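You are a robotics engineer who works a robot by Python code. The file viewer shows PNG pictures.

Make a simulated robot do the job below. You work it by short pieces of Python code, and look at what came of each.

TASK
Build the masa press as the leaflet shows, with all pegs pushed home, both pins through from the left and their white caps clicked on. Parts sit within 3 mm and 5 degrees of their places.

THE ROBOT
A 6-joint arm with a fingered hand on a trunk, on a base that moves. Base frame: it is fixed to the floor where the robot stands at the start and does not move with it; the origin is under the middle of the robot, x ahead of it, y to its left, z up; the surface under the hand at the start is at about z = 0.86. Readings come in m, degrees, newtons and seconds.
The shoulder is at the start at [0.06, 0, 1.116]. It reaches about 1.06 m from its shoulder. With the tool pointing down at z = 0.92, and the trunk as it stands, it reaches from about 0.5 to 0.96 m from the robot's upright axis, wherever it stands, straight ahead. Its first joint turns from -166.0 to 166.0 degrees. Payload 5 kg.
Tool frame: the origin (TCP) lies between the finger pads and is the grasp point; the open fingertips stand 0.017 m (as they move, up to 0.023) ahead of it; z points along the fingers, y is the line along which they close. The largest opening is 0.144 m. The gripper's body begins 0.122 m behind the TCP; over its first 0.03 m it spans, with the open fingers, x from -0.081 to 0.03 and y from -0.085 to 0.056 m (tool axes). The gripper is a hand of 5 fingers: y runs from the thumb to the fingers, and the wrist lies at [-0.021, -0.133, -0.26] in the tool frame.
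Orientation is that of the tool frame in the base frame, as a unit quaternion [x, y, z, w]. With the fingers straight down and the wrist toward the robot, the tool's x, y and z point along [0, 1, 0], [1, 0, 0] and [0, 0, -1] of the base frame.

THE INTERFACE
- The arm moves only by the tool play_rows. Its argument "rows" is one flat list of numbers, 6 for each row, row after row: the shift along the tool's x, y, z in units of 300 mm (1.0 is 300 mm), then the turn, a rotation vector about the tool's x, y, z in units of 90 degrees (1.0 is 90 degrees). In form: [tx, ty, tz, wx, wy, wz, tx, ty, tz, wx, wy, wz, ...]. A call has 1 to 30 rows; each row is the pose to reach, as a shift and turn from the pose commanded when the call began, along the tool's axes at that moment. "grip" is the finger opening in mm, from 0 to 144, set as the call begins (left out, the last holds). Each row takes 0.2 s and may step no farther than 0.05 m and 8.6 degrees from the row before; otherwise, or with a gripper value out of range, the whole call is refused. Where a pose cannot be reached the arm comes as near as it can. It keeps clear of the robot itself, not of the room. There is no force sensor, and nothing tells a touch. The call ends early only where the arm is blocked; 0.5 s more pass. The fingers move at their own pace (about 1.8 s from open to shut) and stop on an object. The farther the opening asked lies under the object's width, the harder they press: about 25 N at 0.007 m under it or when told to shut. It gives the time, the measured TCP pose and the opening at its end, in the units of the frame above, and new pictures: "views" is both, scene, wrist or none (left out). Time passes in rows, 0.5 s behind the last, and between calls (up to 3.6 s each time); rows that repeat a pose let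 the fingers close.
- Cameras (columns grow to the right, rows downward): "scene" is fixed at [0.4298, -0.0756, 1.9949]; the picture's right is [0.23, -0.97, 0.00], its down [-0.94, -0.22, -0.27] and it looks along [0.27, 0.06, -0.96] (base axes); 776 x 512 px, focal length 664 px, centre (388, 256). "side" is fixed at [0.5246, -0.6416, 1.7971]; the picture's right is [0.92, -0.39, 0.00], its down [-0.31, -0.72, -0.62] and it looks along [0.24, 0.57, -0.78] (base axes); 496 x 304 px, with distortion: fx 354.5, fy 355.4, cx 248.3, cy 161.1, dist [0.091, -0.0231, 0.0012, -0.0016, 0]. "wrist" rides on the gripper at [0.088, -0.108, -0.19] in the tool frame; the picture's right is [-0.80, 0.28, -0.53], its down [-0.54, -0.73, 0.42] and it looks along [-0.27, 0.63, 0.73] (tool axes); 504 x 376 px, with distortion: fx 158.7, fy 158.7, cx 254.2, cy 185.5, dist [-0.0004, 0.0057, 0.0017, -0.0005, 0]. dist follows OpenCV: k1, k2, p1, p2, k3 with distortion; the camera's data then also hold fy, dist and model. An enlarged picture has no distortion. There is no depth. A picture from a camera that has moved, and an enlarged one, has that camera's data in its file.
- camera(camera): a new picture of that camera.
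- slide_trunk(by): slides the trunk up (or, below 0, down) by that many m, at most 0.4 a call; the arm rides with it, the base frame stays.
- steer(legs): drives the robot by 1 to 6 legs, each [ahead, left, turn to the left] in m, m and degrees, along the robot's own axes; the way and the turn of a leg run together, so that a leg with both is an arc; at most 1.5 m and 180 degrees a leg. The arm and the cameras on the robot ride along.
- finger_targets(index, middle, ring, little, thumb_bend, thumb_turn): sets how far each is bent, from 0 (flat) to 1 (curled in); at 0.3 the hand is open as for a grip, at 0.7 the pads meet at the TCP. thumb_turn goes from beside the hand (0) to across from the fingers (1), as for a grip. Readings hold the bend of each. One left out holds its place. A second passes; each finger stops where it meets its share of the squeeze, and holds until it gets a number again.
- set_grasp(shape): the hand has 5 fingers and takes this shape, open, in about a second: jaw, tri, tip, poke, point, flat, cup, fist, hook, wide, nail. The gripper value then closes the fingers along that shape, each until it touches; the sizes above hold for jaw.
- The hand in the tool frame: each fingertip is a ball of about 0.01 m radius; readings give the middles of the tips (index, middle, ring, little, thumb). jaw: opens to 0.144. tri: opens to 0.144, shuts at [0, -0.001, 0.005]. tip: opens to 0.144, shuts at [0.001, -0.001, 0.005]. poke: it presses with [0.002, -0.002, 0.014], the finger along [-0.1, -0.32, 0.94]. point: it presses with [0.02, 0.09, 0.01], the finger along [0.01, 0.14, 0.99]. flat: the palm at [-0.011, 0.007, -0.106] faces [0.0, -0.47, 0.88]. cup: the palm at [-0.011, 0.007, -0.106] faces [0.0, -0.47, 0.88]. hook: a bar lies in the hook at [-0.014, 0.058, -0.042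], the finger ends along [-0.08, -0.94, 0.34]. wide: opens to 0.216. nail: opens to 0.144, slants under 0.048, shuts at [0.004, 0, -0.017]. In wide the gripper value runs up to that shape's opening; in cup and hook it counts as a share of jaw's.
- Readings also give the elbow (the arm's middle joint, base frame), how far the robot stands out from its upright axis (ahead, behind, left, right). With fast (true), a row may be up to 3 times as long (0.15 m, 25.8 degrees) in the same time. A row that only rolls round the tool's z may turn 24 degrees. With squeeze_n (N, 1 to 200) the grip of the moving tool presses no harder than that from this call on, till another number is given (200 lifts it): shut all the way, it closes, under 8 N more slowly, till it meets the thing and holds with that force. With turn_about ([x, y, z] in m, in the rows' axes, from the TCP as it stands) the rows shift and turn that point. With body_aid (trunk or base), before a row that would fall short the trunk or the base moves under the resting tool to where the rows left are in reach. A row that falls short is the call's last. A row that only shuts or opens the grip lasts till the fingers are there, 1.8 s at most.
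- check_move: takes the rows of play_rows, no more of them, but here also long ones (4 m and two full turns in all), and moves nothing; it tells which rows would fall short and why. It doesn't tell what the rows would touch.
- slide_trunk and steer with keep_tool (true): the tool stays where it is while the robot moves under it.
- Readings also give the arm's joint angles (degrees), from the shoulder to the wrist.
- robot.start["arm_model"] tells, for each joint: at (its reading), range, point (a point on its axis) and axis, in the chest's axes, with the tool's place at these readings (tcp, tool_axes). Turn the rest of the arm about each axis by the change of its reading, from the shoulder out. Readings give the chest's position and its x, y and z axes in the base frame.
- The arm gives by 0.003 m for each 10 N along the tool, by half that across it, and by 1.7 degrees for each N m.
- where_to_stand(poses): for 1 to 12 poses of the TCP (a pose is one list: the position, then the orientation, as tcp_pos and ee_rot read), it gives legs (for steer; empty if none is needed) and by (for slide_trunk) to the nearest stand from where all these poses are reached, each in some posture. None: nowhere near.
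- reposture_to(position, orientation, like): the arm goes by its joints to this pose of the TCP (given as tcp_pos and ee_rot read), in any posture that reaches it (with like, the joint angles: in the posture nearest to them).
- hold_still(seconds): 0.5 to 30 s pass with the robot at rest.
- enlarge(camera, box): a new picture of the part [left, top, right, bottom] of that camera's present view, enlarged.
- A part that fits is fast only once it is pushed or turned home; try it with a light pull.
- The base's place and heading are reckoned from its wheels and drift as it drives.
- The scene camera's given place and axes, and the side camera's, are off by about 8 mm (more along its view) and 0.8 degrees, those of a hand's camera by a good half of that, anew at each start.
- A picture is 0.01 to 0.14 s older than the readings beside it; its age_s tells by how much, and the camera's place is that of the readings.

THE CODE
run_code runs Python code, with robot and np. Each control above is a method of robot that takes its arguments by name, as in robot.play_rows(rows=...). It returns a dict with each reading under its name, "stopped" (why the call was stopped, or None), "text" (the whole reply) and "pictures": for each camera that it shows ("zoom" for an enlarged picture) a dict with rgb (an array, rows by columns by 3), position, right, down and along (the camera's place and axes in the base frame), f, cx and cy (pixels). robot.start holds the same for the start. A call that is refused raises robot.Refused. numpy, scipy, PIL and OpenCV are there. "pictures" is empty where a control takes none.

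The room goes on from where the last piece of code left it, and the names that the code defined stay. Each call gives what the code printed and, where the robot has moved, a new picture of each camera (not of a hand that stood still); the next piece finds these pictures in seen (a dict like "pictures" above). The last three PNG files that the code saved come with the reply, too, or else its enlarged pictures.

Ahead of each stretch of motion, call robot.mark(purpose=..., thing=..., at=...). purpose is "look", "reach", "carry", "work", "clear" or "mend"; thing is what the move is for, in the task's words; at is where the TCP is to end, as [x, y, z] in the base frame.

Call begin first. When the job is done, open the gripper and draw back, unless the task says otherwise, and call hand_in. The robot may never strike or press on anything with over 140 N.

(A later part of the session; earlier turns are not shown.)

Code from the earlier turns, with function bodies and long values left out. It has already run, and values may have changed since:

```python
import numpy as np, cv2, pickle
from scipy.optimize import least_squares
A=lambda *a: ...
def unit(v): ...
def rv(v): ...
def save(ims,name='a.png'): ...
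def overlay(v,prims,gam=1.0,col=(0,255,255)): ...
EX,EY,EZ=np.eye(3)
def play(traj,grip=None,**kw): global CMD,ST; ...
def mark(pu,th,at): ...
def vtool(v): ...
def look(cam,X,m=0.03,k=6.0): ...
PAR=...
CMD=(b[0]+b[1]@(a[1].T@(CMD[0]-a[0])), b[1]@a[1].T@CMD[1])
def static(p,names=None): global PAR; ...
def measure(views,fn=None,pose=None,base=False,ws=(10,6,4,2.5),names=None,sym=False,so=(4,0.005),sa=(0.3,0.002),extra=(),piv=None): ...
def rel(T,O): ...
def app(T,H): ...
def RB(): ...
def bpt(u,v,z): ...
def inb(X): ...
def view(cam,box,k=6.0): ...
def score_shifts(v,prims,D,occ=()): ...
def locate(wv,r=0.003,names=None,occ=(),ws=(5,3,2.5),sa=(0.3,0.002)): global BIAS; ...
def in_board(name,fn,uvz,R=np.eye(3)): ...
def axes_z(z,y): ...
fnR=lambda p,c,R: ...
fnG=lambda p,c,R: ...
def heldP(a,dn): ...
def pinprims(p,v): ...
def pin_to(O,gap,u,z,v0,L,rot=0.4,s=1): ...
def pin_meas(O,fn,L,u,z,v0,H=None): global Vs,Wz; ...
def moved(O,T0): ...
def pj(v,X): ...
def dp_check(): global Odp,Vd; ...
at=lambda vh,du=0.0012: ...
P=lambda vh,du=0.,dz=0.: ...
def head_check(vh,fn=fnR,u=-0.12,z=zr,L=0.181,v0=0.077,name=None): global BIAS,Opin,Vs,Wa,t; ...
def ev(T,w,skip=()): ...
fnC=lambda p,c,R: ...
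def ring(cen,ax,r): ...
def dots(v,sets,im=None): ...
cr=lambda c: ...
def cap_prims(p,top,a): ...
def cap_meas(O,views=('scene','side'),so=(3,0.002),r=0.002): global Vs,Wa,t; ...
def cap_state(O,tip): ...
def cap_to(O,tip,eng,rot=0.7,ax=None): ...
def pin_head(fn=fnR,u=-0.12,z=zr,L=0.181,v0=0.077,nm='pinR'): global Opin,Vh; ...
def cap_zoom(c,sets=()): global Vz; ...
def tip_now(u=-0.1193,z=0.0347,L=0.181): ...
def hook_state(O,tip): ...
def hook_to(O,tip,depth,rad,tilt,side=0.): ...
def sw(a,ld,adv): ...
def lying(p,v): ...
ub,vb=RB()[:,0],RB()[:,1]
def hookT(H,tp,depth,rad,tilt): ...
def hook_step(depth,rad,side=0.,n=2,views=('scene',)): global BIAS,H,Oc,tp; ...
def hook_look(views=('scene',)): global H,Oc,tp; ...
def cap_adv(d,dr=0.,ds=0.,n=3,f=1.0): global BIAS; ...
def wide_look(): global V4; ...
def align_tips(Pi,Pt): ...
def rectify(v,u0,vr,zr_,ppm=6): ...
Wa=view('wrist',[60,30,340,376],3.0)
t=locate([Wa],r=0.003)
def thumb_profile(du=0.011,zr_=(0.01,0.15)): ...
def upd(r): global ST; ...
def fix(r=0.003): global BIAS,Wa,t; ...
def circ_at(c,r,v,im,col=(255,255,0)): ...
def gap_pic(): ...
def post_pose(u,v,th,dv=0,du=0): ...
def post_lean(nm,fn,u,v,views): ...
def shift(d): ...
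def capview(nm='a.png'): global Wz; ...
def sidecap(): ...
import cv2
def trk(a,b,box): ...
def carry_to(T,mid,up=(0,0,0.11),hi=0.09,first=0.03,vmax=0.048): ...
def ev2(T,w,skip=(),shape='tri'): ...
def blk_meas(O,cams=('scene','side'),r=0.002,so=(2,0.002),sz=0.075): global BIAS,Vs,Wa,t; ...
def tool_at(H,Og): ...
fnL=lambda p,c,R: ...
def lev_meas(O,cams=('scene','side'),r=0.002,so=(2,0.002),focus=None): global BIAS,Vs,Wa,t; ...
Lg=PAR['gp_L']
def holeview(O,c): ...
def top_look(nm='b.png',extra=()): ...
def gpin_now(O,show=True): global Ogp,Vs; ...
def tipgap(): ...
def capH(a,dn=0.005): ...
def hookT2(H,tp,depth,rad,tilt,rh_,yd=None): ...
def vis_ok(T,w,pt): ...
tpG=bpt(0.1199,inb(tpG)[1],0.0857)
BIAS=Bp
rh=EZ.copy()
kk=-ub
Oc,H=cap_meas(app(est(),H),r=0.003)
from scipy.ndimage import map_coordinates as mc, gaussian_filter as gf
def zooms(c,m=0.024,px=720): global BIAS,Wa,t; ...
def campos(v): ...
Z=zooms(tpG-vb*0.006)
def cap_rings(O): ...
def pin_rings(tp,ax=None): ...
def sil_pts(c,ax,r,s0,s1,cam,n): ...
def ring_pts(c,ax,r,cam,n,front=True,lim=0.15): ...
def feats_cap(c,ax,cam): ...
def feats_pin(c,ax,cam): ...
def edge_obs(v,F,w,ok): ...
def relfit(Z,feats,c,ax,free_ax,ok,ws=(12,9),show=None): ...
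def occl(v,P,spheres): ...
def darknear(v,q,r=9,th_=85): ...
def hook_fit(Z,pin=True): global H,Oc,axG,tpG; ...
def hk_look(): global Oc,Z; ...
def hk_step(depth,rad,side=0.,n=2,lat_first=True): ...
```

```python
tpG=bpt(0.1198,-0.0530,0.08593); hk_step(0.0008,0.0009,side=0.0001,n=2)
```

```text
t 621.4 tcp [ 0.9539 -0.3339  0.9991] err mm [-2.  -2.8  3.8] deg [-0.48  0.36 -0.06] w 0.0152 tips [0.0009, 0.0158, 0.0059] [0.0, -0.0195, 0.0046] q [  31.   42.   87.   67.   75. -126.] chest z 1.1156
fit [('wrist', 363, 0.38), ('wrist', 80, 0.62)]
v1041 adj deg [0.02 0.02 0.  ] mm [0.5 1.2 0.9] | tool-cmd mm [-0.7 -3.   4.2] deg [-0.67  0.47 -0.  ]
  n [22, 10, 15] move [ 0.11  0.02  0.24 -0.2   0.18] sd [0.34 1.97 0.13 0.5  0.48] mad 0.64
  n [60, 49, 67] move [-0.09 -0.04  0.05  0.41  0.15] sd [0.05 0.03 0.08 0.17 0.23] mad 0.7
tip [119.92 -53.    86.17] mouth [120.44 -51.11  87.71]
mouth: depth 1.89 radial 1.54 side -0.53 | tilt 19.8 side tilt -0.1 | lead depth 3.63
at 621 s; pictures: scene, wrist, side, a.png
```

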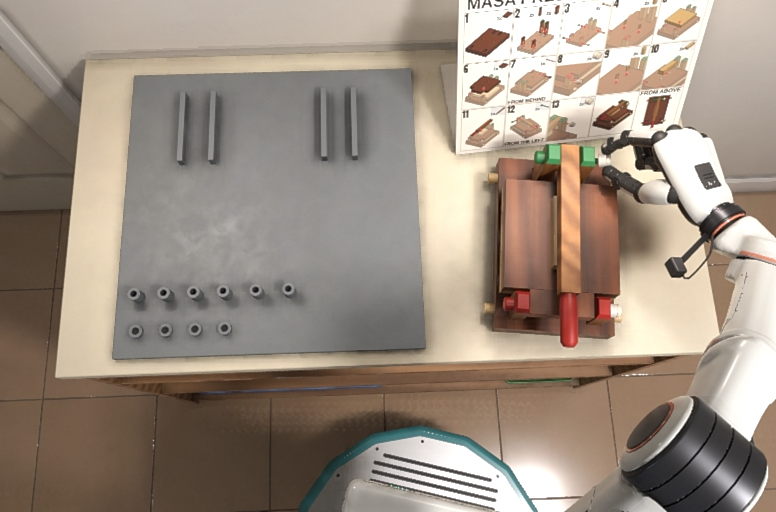

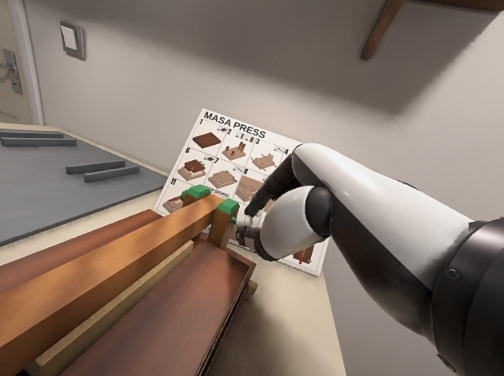

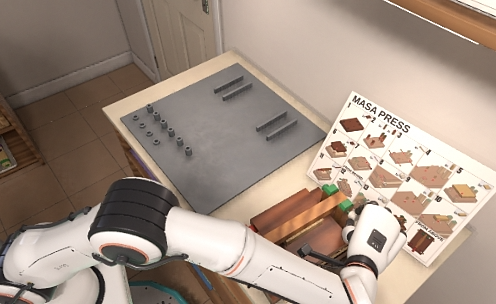

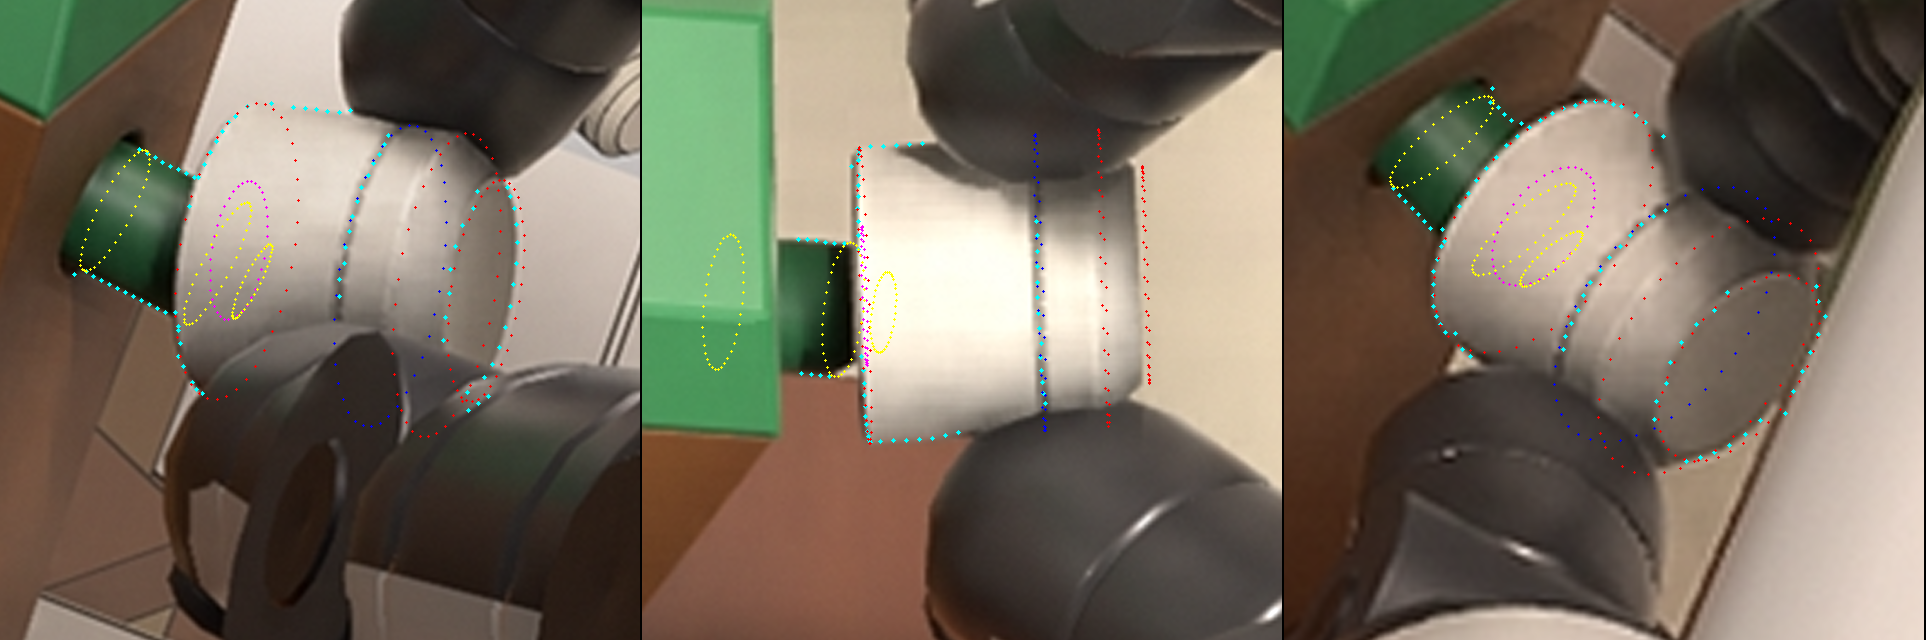

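```python
def head_now():
    global Ogp,tpG
    c=bpt(0.12,0.045,0.087); Vh=[look(k,c,0.035,k=6) for k in('scene','side')]; names=['base']
    fh=lambda p,c,R:fnG(p,c,R)[:2]; D=vb*np.arange(-0.003,0.012,0.0002)[:,None]; occ=static(PAR,['postGL','postGR','levB'])
    sc=score_shifts(Vh[0],fh(PAR,*Ogp),D,occ); Oo=(Ogp[0]+D[sc.argmax()],Ogp[1])
    Oo=measure(Vh[:1],fh,Oo,ws=(3,2.5),so=(0.1,0.0003),names=['postGL'],piv=Oo[0]); Ogp=Oo; hv=inb(Ogp[0])[1]; b=inb(tpG); tpG=bpt(b[0],hv-Lg,b[2]); in_board('pinG',fnG,inb(Ogp[0]),RB().T@Ogp[1])
    print('HEAD v %.2f tip v %.2f'%(hv*1e3,(hv-Lg)*1e3)); c2=bpt(0.12,0,0.09); v=look('scene',c2,0.08,k=6)
    save([overlay(v.around(c2,0.075,800),static(PAR),0.8)[250:560]],'b.png')
head_now()
```

```text
fit [('scene', 86, 0.58)]
part d: deg [0.   0.   0.01] mm [ 0.   0.3 -0. ] sd [0.1 0.1 0.1] [0.16 0.11 0.27]
HEAD v 53.67 tip v -52.33
at 621 s; pictures: b.png
```

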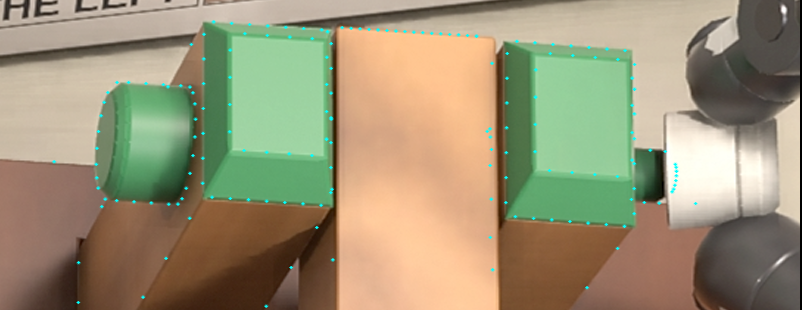

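```python
def hk_move(rows):
    p0=CMD[0].copy(); way=[(p0+vb*a+rh*b+kk*c,CMD[1]) for a,b,c in rows]; mark('work','white cap',way[-1][0]); play(way); head_now(); hk_look()
hk_move([(0,-0.0009,0.0003),(0.0011,-0.0010,0.0003)])
```

```text
t 622.1 tcp [ 0.9538 -0.3324  0.9972] err mm [-1.6 -2.3  2.9] deg [-0.48  0.4  -0.15] w 0.0152 tips [0.0009, 0.0158, 0.0059] [0.0, -0.0195, 0.0046] q [  31.   42.   87.   67.   75. -126.] chest z 1.1156
fit [('scene', 87, 0.53)]
part d: deg [-0. -0. -0.] mm [-0.   0.2 -0.1] sd [0.1 0.1 0.1] [0.16 0.1  0.27]
HEAD v 53.88 tip v -52.12
fit [('wrist', 368, 0.36), ('wrist', 78, 0.58)]
v1051 adj deg [ 0.01 -0.02  0.  ] mm [ 0.2 -0.7 -0.4] | tool-cmd mm [-0.5 -3.7  3.8] deg [-0.67  0.45 -0.  ]
  n [23, 6, 16] move [-0.06 -0.01 -0.27 -0.16  0.11] sd [0.34 1.97 0.1  0.39 0.34] mad 0.57
  n [57, 49, 61] move [ 0.17  0.11 -0.02 -0.21 -0.18] sd [0.07 0.04 0.08 0.2  0.23] mad 0.78
tip [119.85 -52.12  85.9 ] mouth [120.35 -50.64  86.35]
mouth: depth 1.49 radial 0.46 side -0.50 | tilt 19.6 side tilt 0.1 | lead depth 3.21
at 622 s; pictures: scene, wrist, side, b.png, a.png
```

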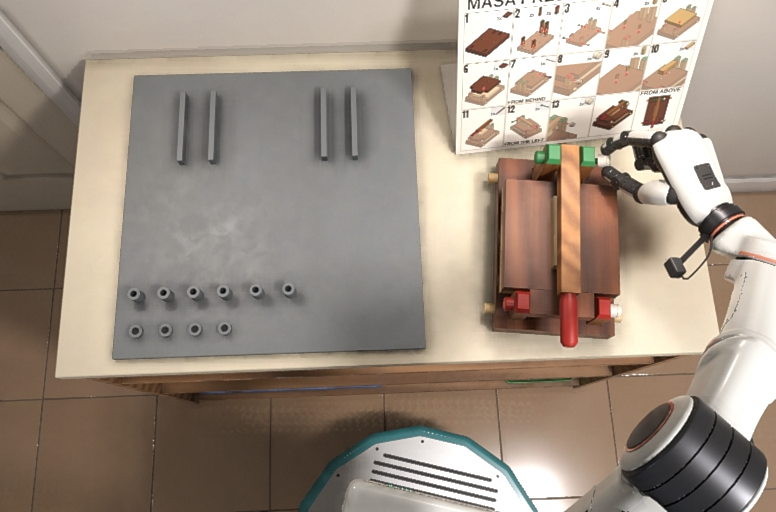

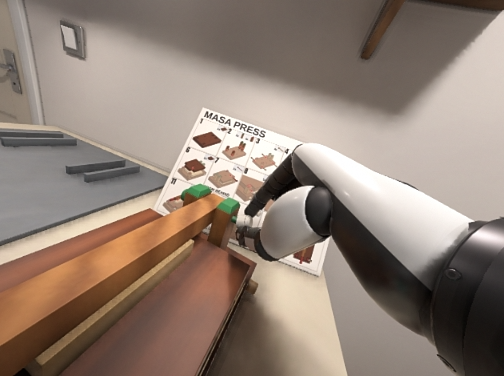

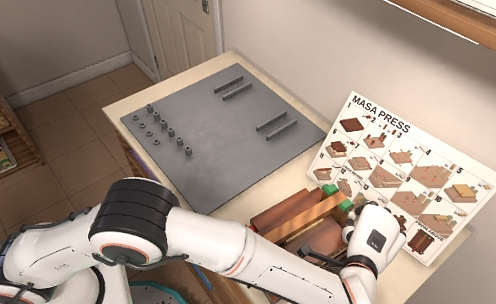

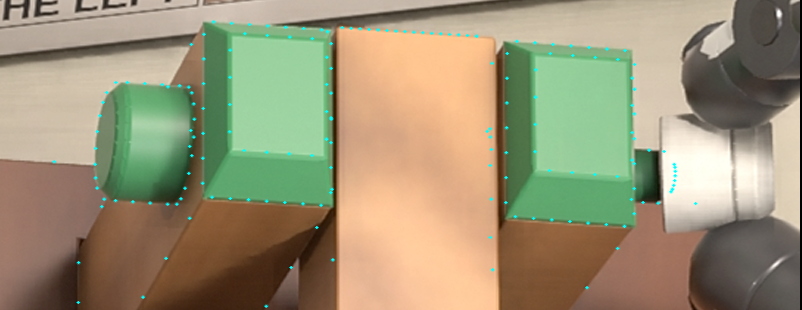

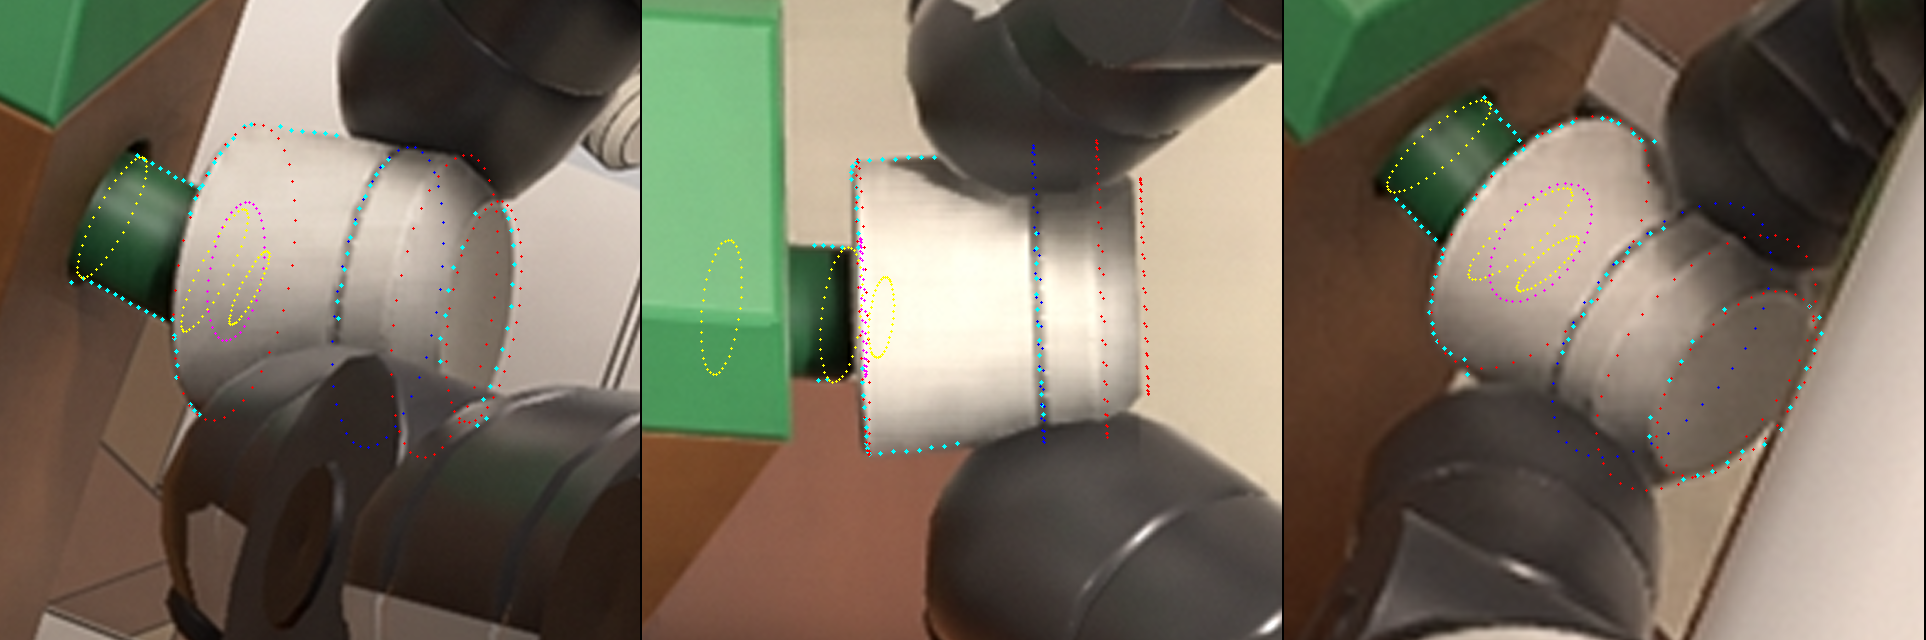

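```python
hk_move([(0,0.0001,0.0006),(0.0012,0.0001,0.0006)])
```

```text
t 622.9 tcp [ 0.9526 -0.3327  0.9966] err mm [-2.  -3.7  2.2] deg [-0.48  0.4  -0.15] w 0.0152 tips [0.0009, 0.0158, 0.0059] [0.0, -0.0195, 0.0046] q [  31.   42.   87.   67.   75. -126.] chest z 1.1156
fit [('scene', 89, 0.62)]
part d: deg [0. 0. 0.] mm [0.1 0.1 0. ] sd [0.1 0.1 0.1] [0.17 0.1  0.27]
HEAD v 53.81 tip v -52.19
fit [('wrist', 374, 0.42), ('wrist', 82, 0.57)]
v1058 adj deg [-0.02 -0.03 -0.04] mm [-0.8 -0.5 -0.6] | tool-cmd mm [-1.3 -4.2  3.2] deg [-0.69  0.43 -0.04]
  n [20, 6, 16] move [-0.93 -0.13  0.06 -0.01 -0.04] sd [0.34 2.   0.1  0.28 0.3 ] mad 0.4
  n [65, 49, 63] move [ 0.28  0.24 -0.28 -1.57 -0.92] sd [0.07 0.05 0.08 0.22 0.25] mad 0.95
tip [118.91 -52.16  85.95] mouth [118.68 -49.54  85.89]
mouth: depth 2.62 radial -0.07 side 0.23 | tilt 18.7 side tilt 1.7 | lead depth 4.27
at 623 s; pictures: scene, wrist, side, b.png, a.png
```

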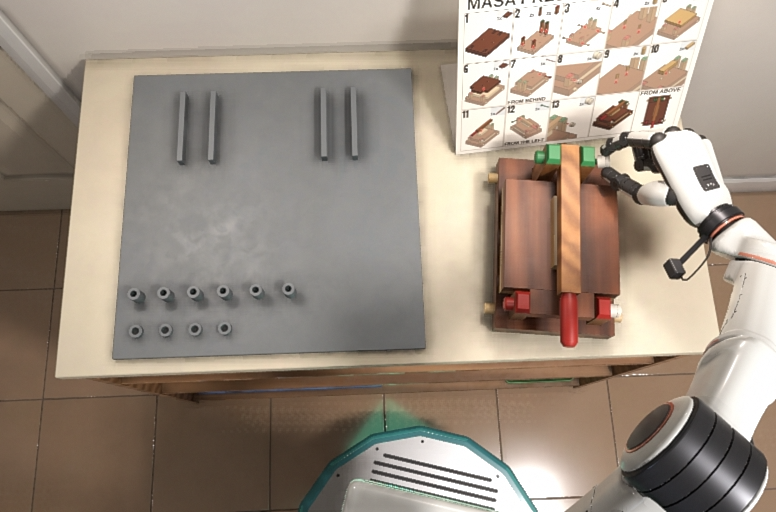

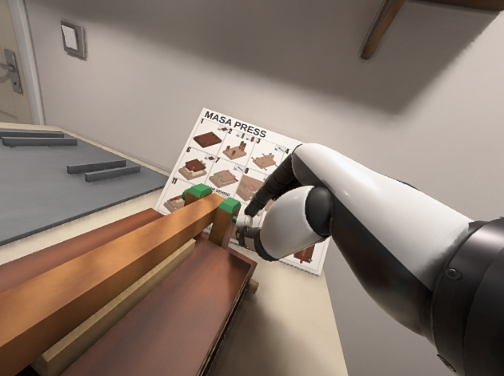

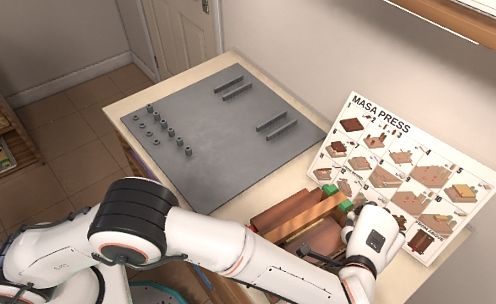

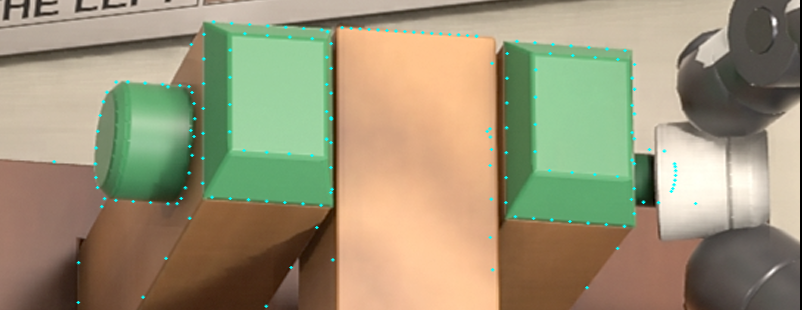

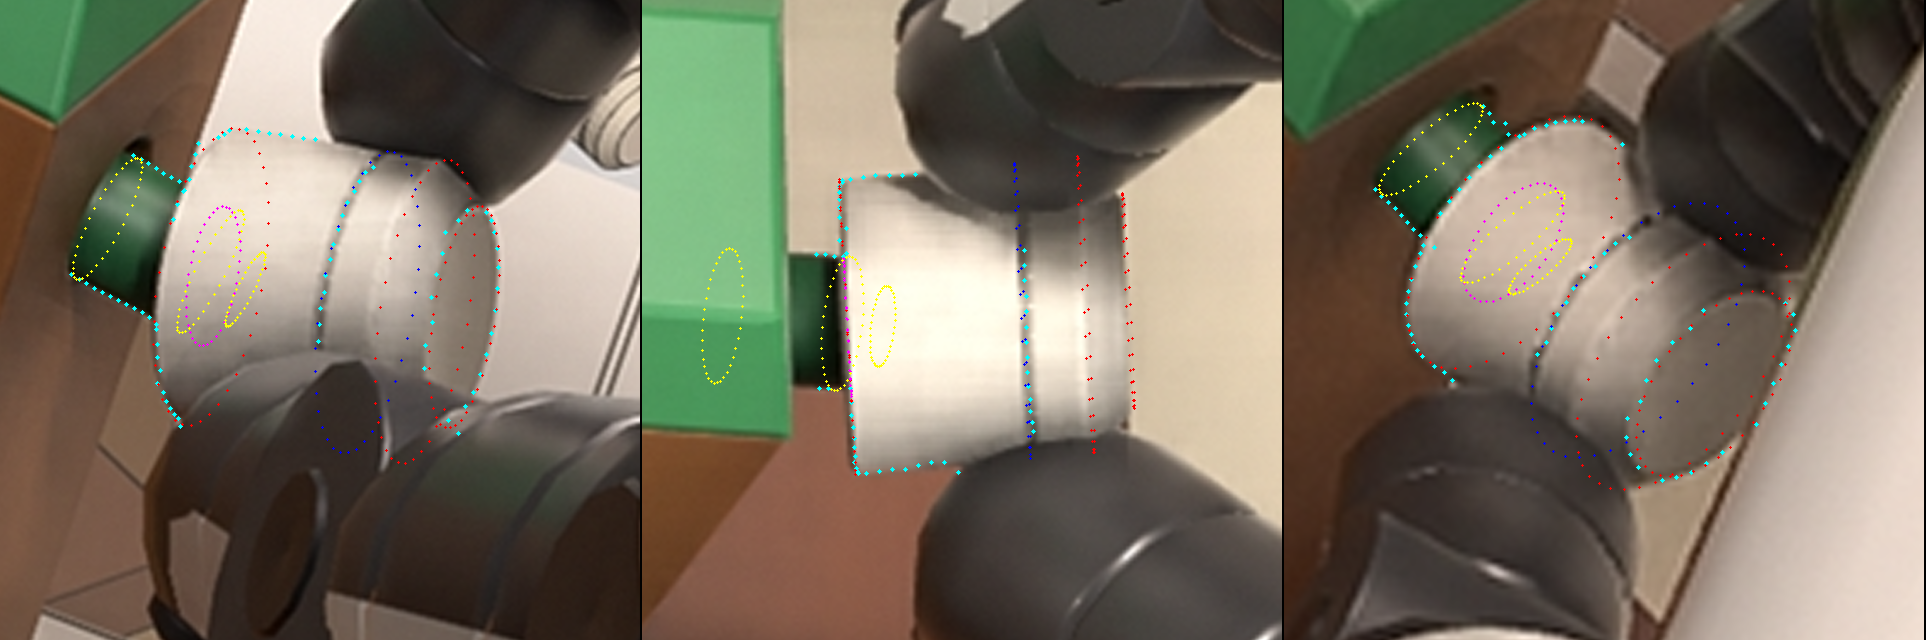

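```python
def swing(deg,load,adv,side=0.,n=3,yawfix=0.):
    m=Oc[0]+Oc[1][:,2]*0.020; ax=Oc[1][:,2]; up=unit(EZ-ax*ax[2]); piv_=m+up*0.00515; p0_,R0_=CMD[0].copy(),CMD[1].copy(); way=[]
    for i in range(1,n+1):
        f=i/n; M=rv(ub*np.radians(deg*f))@rv(EZ*np.radians(yawfix*f)); way.append((M@(p0_-piv_)+piv_-EZ*load*min(1,2*f)+vb*adv*f+kk*side*min(1,2*f),M@R0_))
    print('axis after',np.degrees(RB().T@(M@ax)).round(1)); mark('work','white cap',way[-1][0]); play(way); head_now(); hk_look()
swing(10,0.0007,0.0003,side=-0.0005,n=4,yawfix=-0.8)
```

```text
axis after [-0.9 56.6 -8.7]
t 624.0 tcp [ 0.9532 -0.3329  0.9951] err mm [-1.8 -3.8  3.9] deg [-0.67  0.3   0.2 ] w 0.0152 tips [0.0009, 0.0158, 0.0059] [0.0, -0.0195, 0.0046] q [  32.   46.   85.   68.   81. -123.] chest z 1.1155
fit [('scene', 97, 0.49)]
part d: deg [-0.01 -0.   -0.  ] mm [ 0.   0.1 -0. ] sd [0.1 0.1 0.1] [0.16 0.09 0.27]
HEAD v 56.33 tip v -49.67
fit [('wrist', 339, 0.31), ('wrist', 79, 0.61)]
v1065 adj deg [-0.49 -0.04  0.35] mm [0.9 0.4 1.4] | tool-cmd mm [-0.4 -3.8  4.6] deg [-1.18  0.39  0.31]
  n [17, 0, 10] move [-0.71 -0.1   1.32 -0.01  0.02] sd [0.36 1.99 0.16 0.3  0.3 ] mad 1.03
  n [71, 58, 83] move [-0.15 -0.1  -0.08  1.16  0.21] sd [0.06 0.04 0.07 0.16 0.19] mad 0.75
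tip [118.2  -49.65  87.27] mouth [120.3  -47.77  86.8 ]
mouth: depth 1.89 radial -0.47 side -2.10 | tilt 9.4 side tilt -0.0 | lead depth 2.73
at 624 s; pictures: scene, wrist, side, b.png, a.png
```

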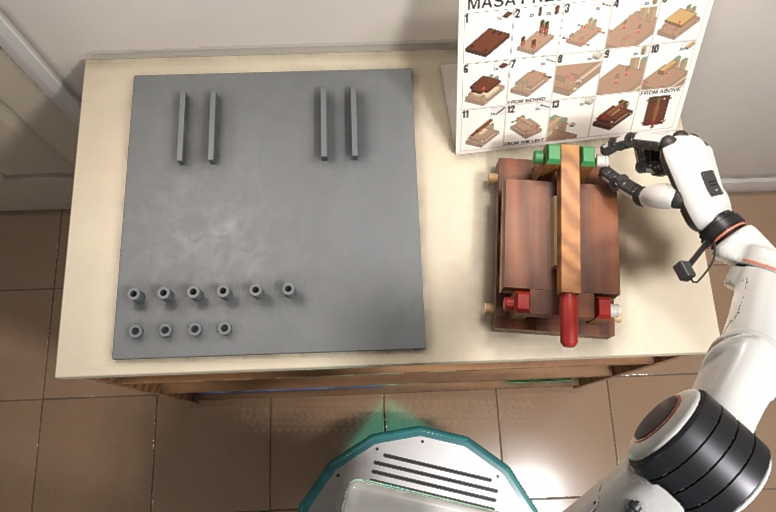

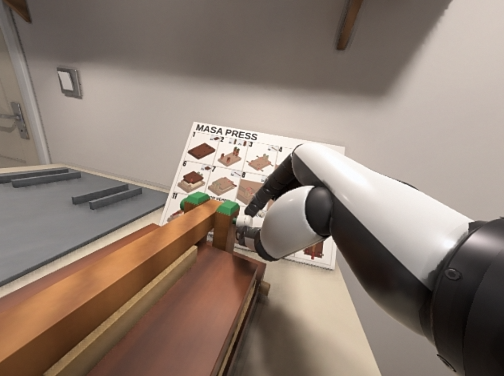

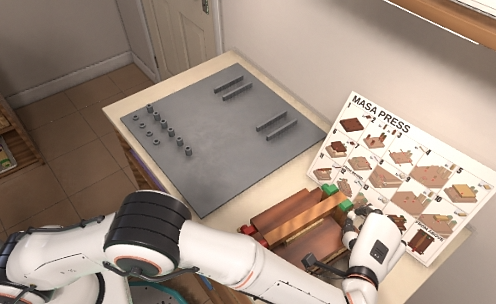

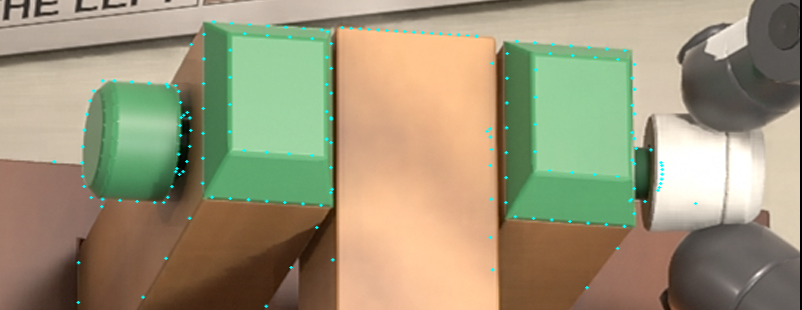

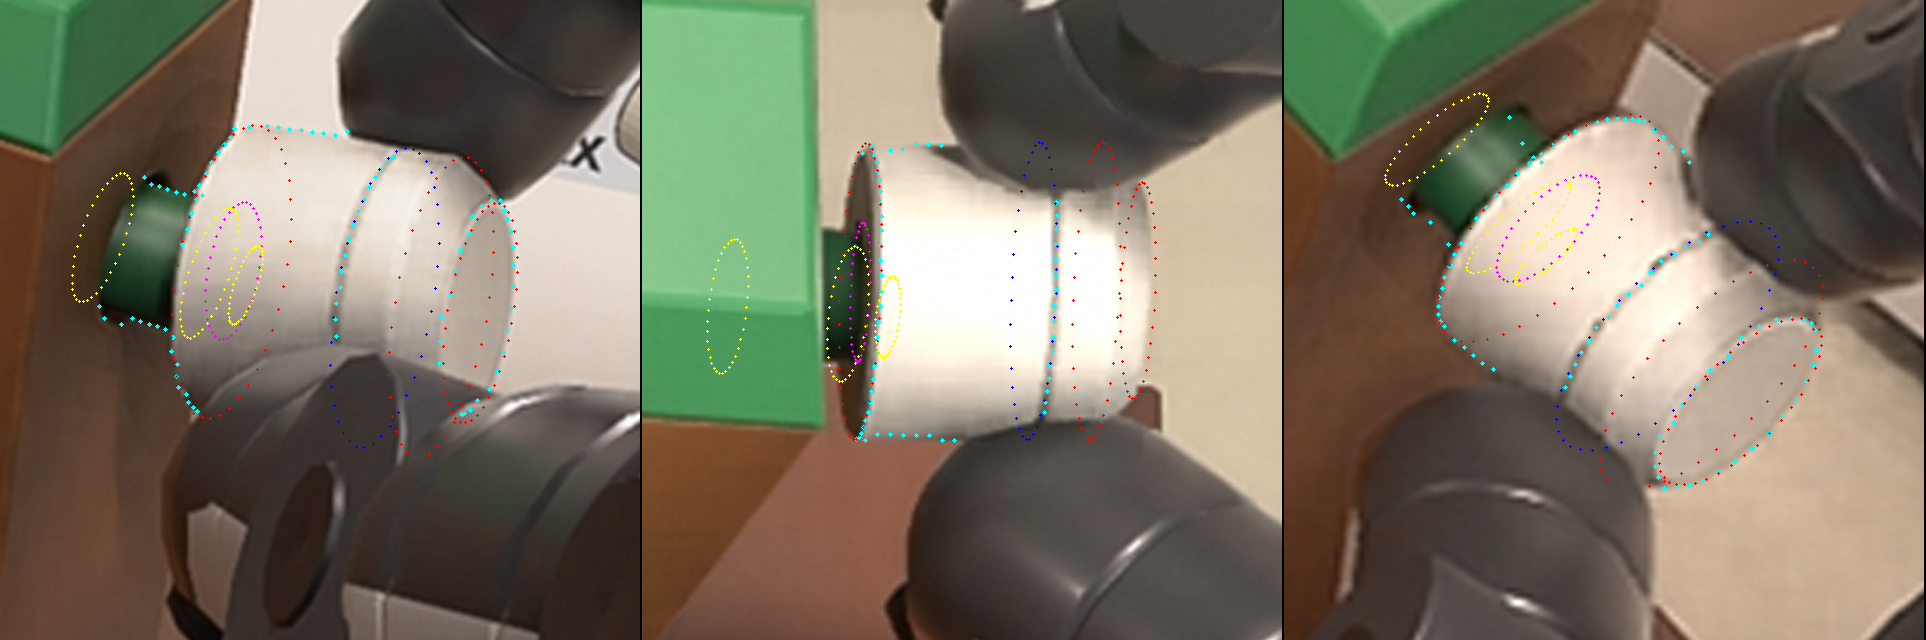

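```python
def hk_look(pin=False):
    global Oc,Z
    Z=zooms(tpG-vb*0.006,px=640); Oc=app(t,H); hook_fit(Z,pin=pin)
tpG=bpt(0.1198,inb(Ogp[0])[1]-Lg,0.08593)
def hk_move(rows,pu='work'):
    p0=CMD[0].copy(); way=[(p0+vb*a+rh*b+kk*c,CMD[1]) for a,b,c in rows]; mark(pu,'white cap',way[-1][0]); play(way); head_now(); hk_look()
hk_move([(0,0.0002,0.0001),(0.0006,0.0002,0.0001),(0.0012,0.0002,0.0001)])
```

```text
t 624.8 tcp [ 0.9531 -0.3313  0.9942] err mm [-1.6 -3.4  2.8] deg [-0.85  0.46  0.13] w 0.0152 tips [0.0009, 0.0158, 0.0059] [0.0, -0.0195, 0.0046] q [  32.   46.   85.   68.   81. -124.] chest z 1.1156
fit [('scene', 99, 0.5)]
part d: deg [-0.01 -0.   -0.01] mm [ 0.1  0.1 -0. ] sd [0.1 0.1 0.1] [0.16 0.09 0.27]
HEAD v 56.85 tip v -49.15
fit [('wrist', 338, 0.32), ('wrist', 74, 0.61)]
v1072 adj deg [ 0.35  0.03 -0.09] mm [-0.4 -0.2 -0.8] | tool-cmd mm [-0.8 -4.   3.8] deg [-0.83  0.42  0.22]
  n [68, 60, 82] move [-0.02  0.04  0.07 -0.36 -0.06] sd [0.06 0.04 0.07 0.19 0.21] mad 0.95
tip [119.8  -49.15  85.93] mouth [119.69 -46.59  86.44]
mouth: depth 2.56 radial 0.51 side 0.11 | tilt 9.0 side tilt 0.3 | lead depth 3.36
at 625 s; pictures: scene, wrist, side, b.png, a.png
```

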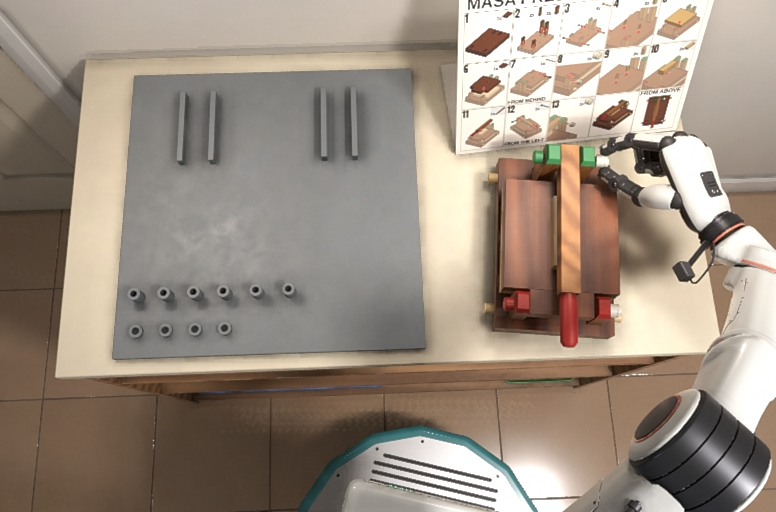

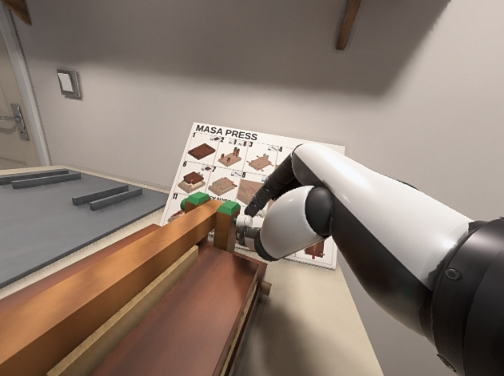

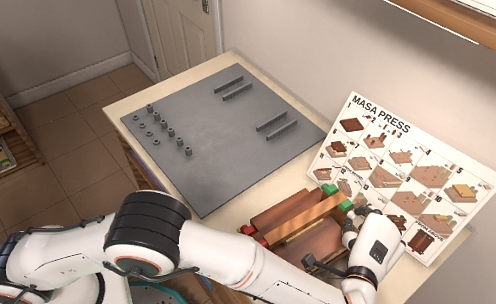

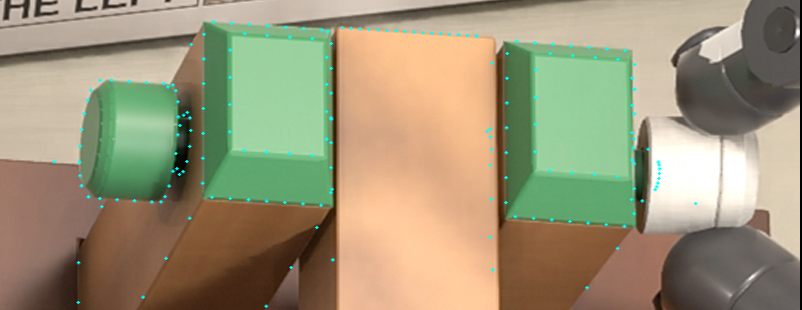

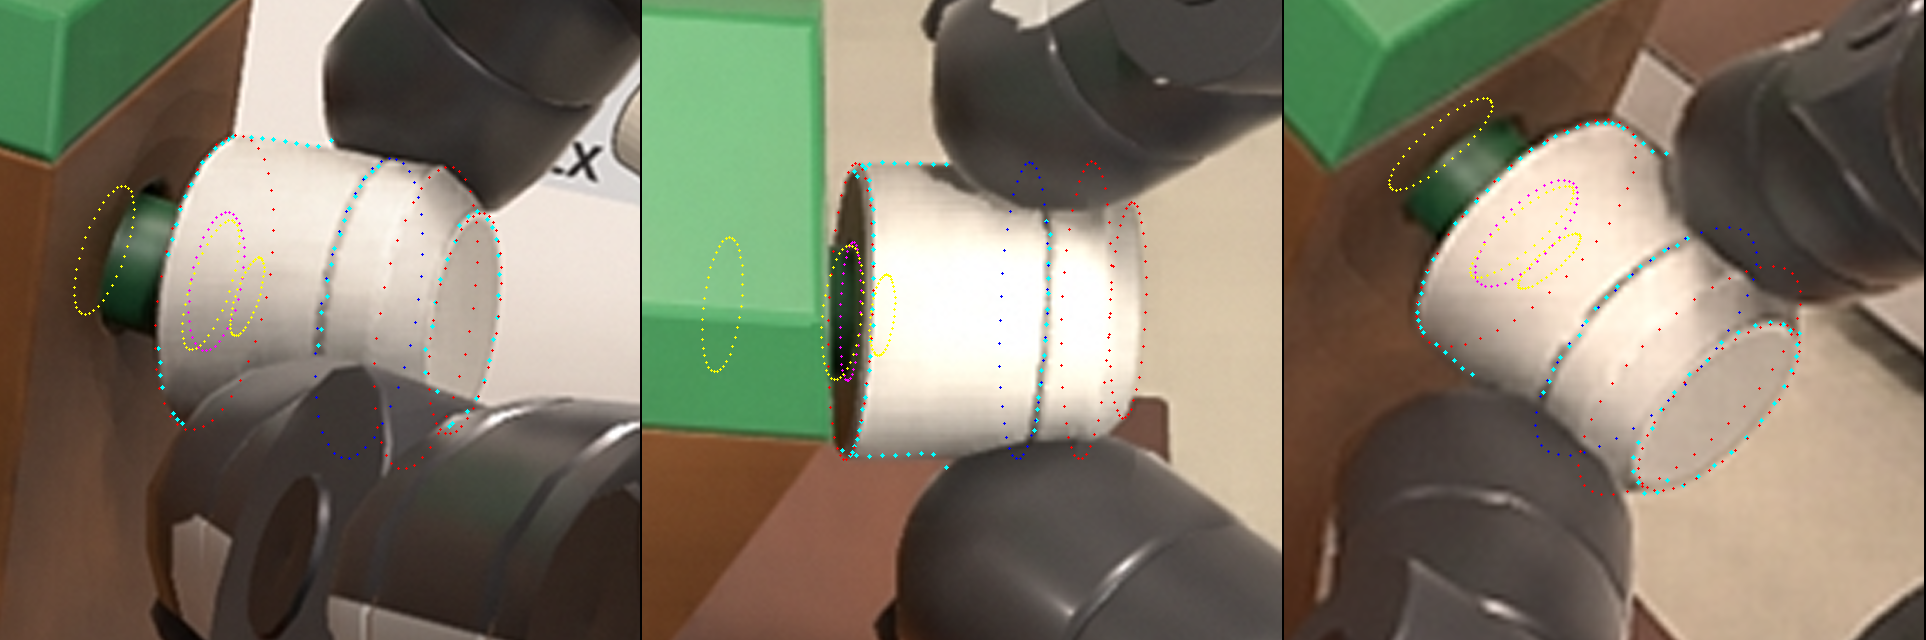

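```python
hk_move([(0.0003,-0.0005,0),(0.0008,-0.0012,0),(0.0011,-0.0021,0)])
```

```text
t 625.9 tcp [ 0.9519 -0.3305  0.9925] err mm [-2.6 -3.7  3.2] deg [-0.71  0.41  0.06] w 0.0152 tips [0.0009, 0.0158, 0.0059] [0.0007, -0.0203, 0.0045] q [  32.   46.   85.   68.   81. -124.] chest z 1.1156
fit [('scene', 97, 0.52)]
part d: deg [-0.01 -0.   -0.01] mm [0.1 0.1 0. ] sd [0.1 0.1 0.1] [0.16 0.1  0.27]
HEAD v 57.31 tip v -48.69
fit [('wrist', 333, 0.35), ('wrist', 75, 0.58)]
v1079 adj deg [0.07 0.02 0.02] mm [-0.2 -0.3  0.2] | tool-cmd mm [-1.  -4.3  4. ] deg [-0.76  0.44  0.24]
  n [66, 57, 82] move [ 0.08  0.1  -0.24 -1.05 -2.89] sd [0.06 0.04 0.07 0.18 0.2 ] mad 0.89
tip [119.8  -48.69  85.93] mouth [119.16 -45.56  85.32]
mouth: depth 3.13 radial -0.61 side 0.64 | tilt 6.0 side tilt 1.3 | lead depth 3.67
at 626 s; pictures: scene, wrist, side, b.png, a.png
```

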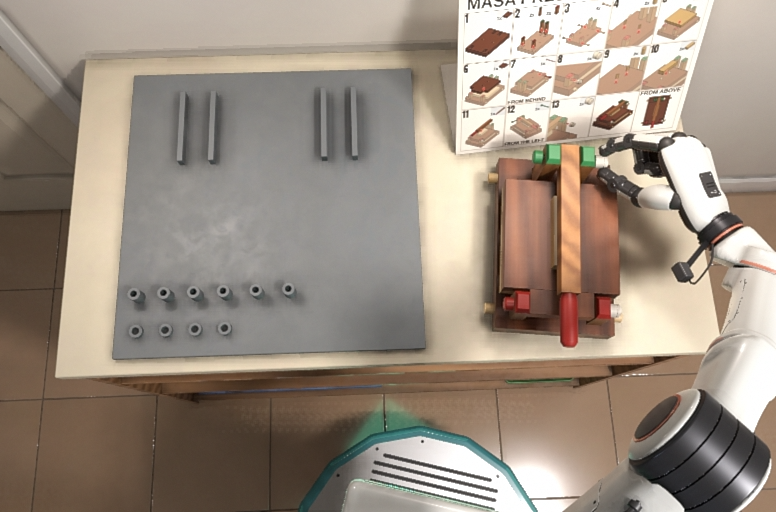

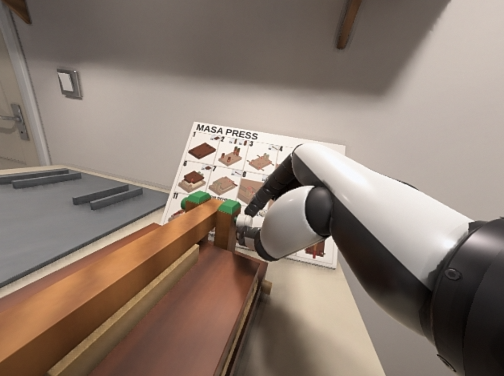

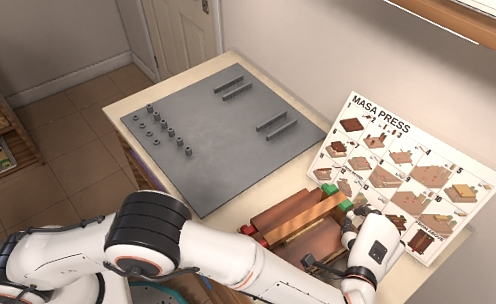

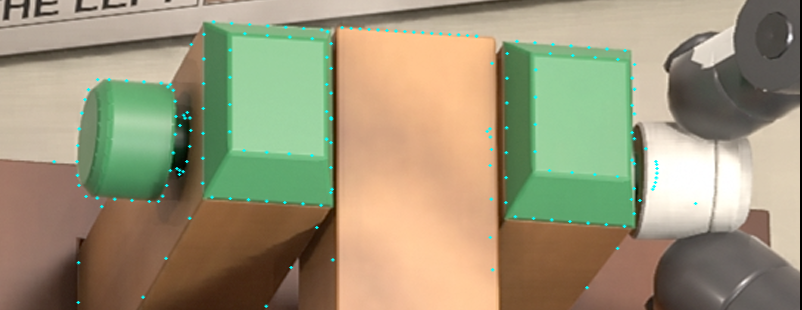

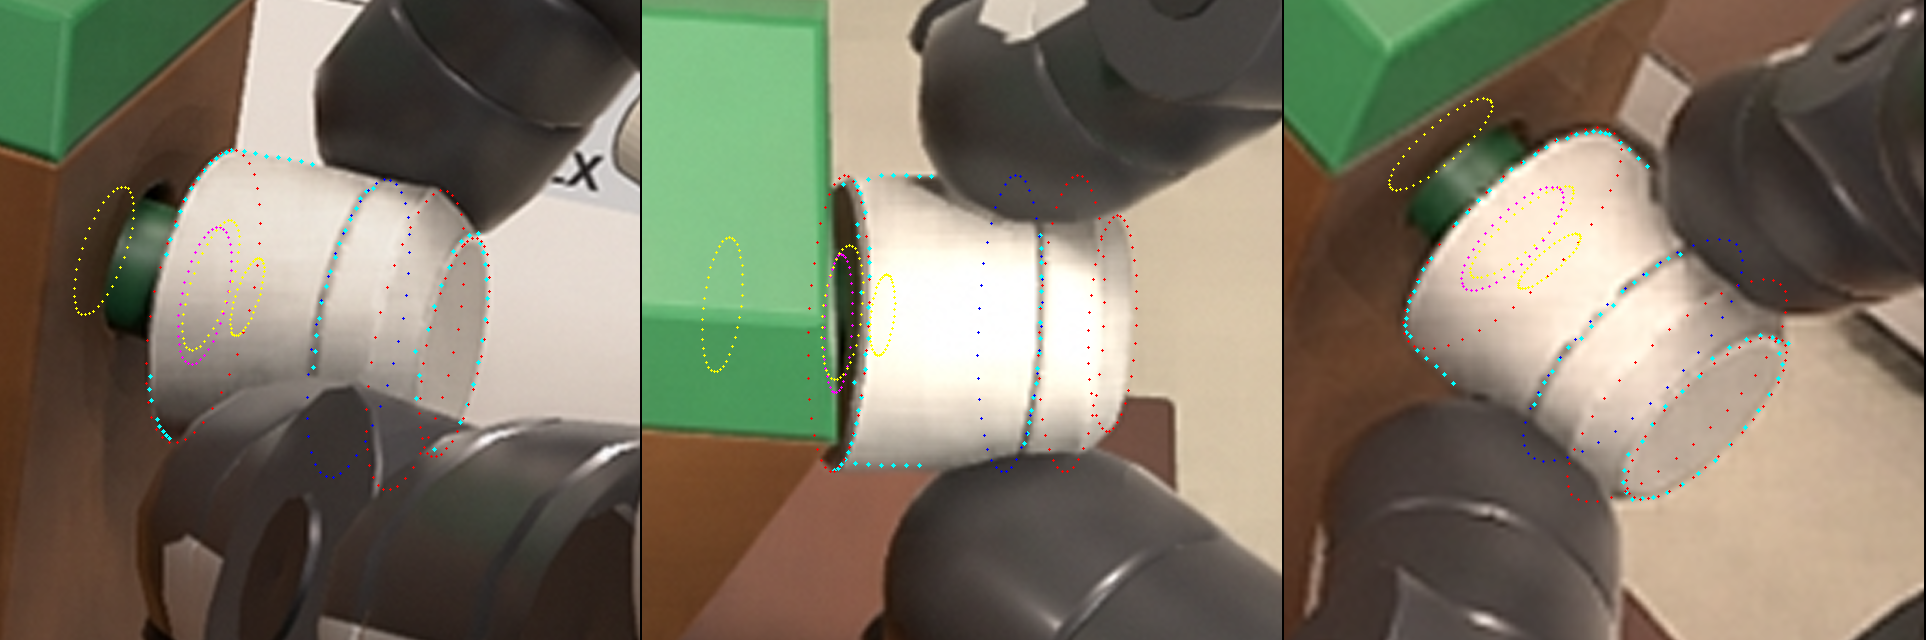

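```python
tpG=bpt(0.1193,inb(Ogp[0])[1]-Lg,0.0854)
swing(4.5,0.0005,0.0006,side=-0.0002,n=5,yawfix=-0.6)
```

```text
axis after [-0.7 57.3 -1.5]
t 627.2 tcp [ 0.9532 -0.328   0.9915] err mm [-1.2 -1.9  3.9] deg [-0.5   0.5  -0.12] w 0.0152 tips [0.0009, 0.0158, 0.0059] [0.0007, -0.0203, 0.0045] q [  32.   48.   85.   70.   84. -123.] chest z 1.1156
fit [('scene', 100, 0.57)]
part d: deg [-0.01 -0.   -0.01] mm [-0.1  0.2 -0.1] sd [0.1 0.1 0.1] [0.16 0.09 0.27]
HEAD v 58.96 tip v -47.04
fit [('wrist', 351, 0.42), ('wrist', 71, 0.55)]
v1086 adj deg [ 0.05  0.13 -0.09] mm [-0.1  0.9 -0. ] | tool-cmd mm [-1.1 -3.4  4. ] deg [-0.71  0.57  0.15]
  n [56, 59, 83] move [ 0.06  0.21 -0.07 -0.43 -0.2 ] sd [0.07 0.04 0.07 0.19 0.18] mad 0.93
tip [119.3  -47.04  85.4 ] mouth [119.38 -43.17  85.11]
mouth: depth 3.87 radial -0.29 side -0.09 | tilt 1.3 side tilt 1.0 | lead depth 3.98
at 627 s; pictures: scene, wrist, side, b.png, a.png
```

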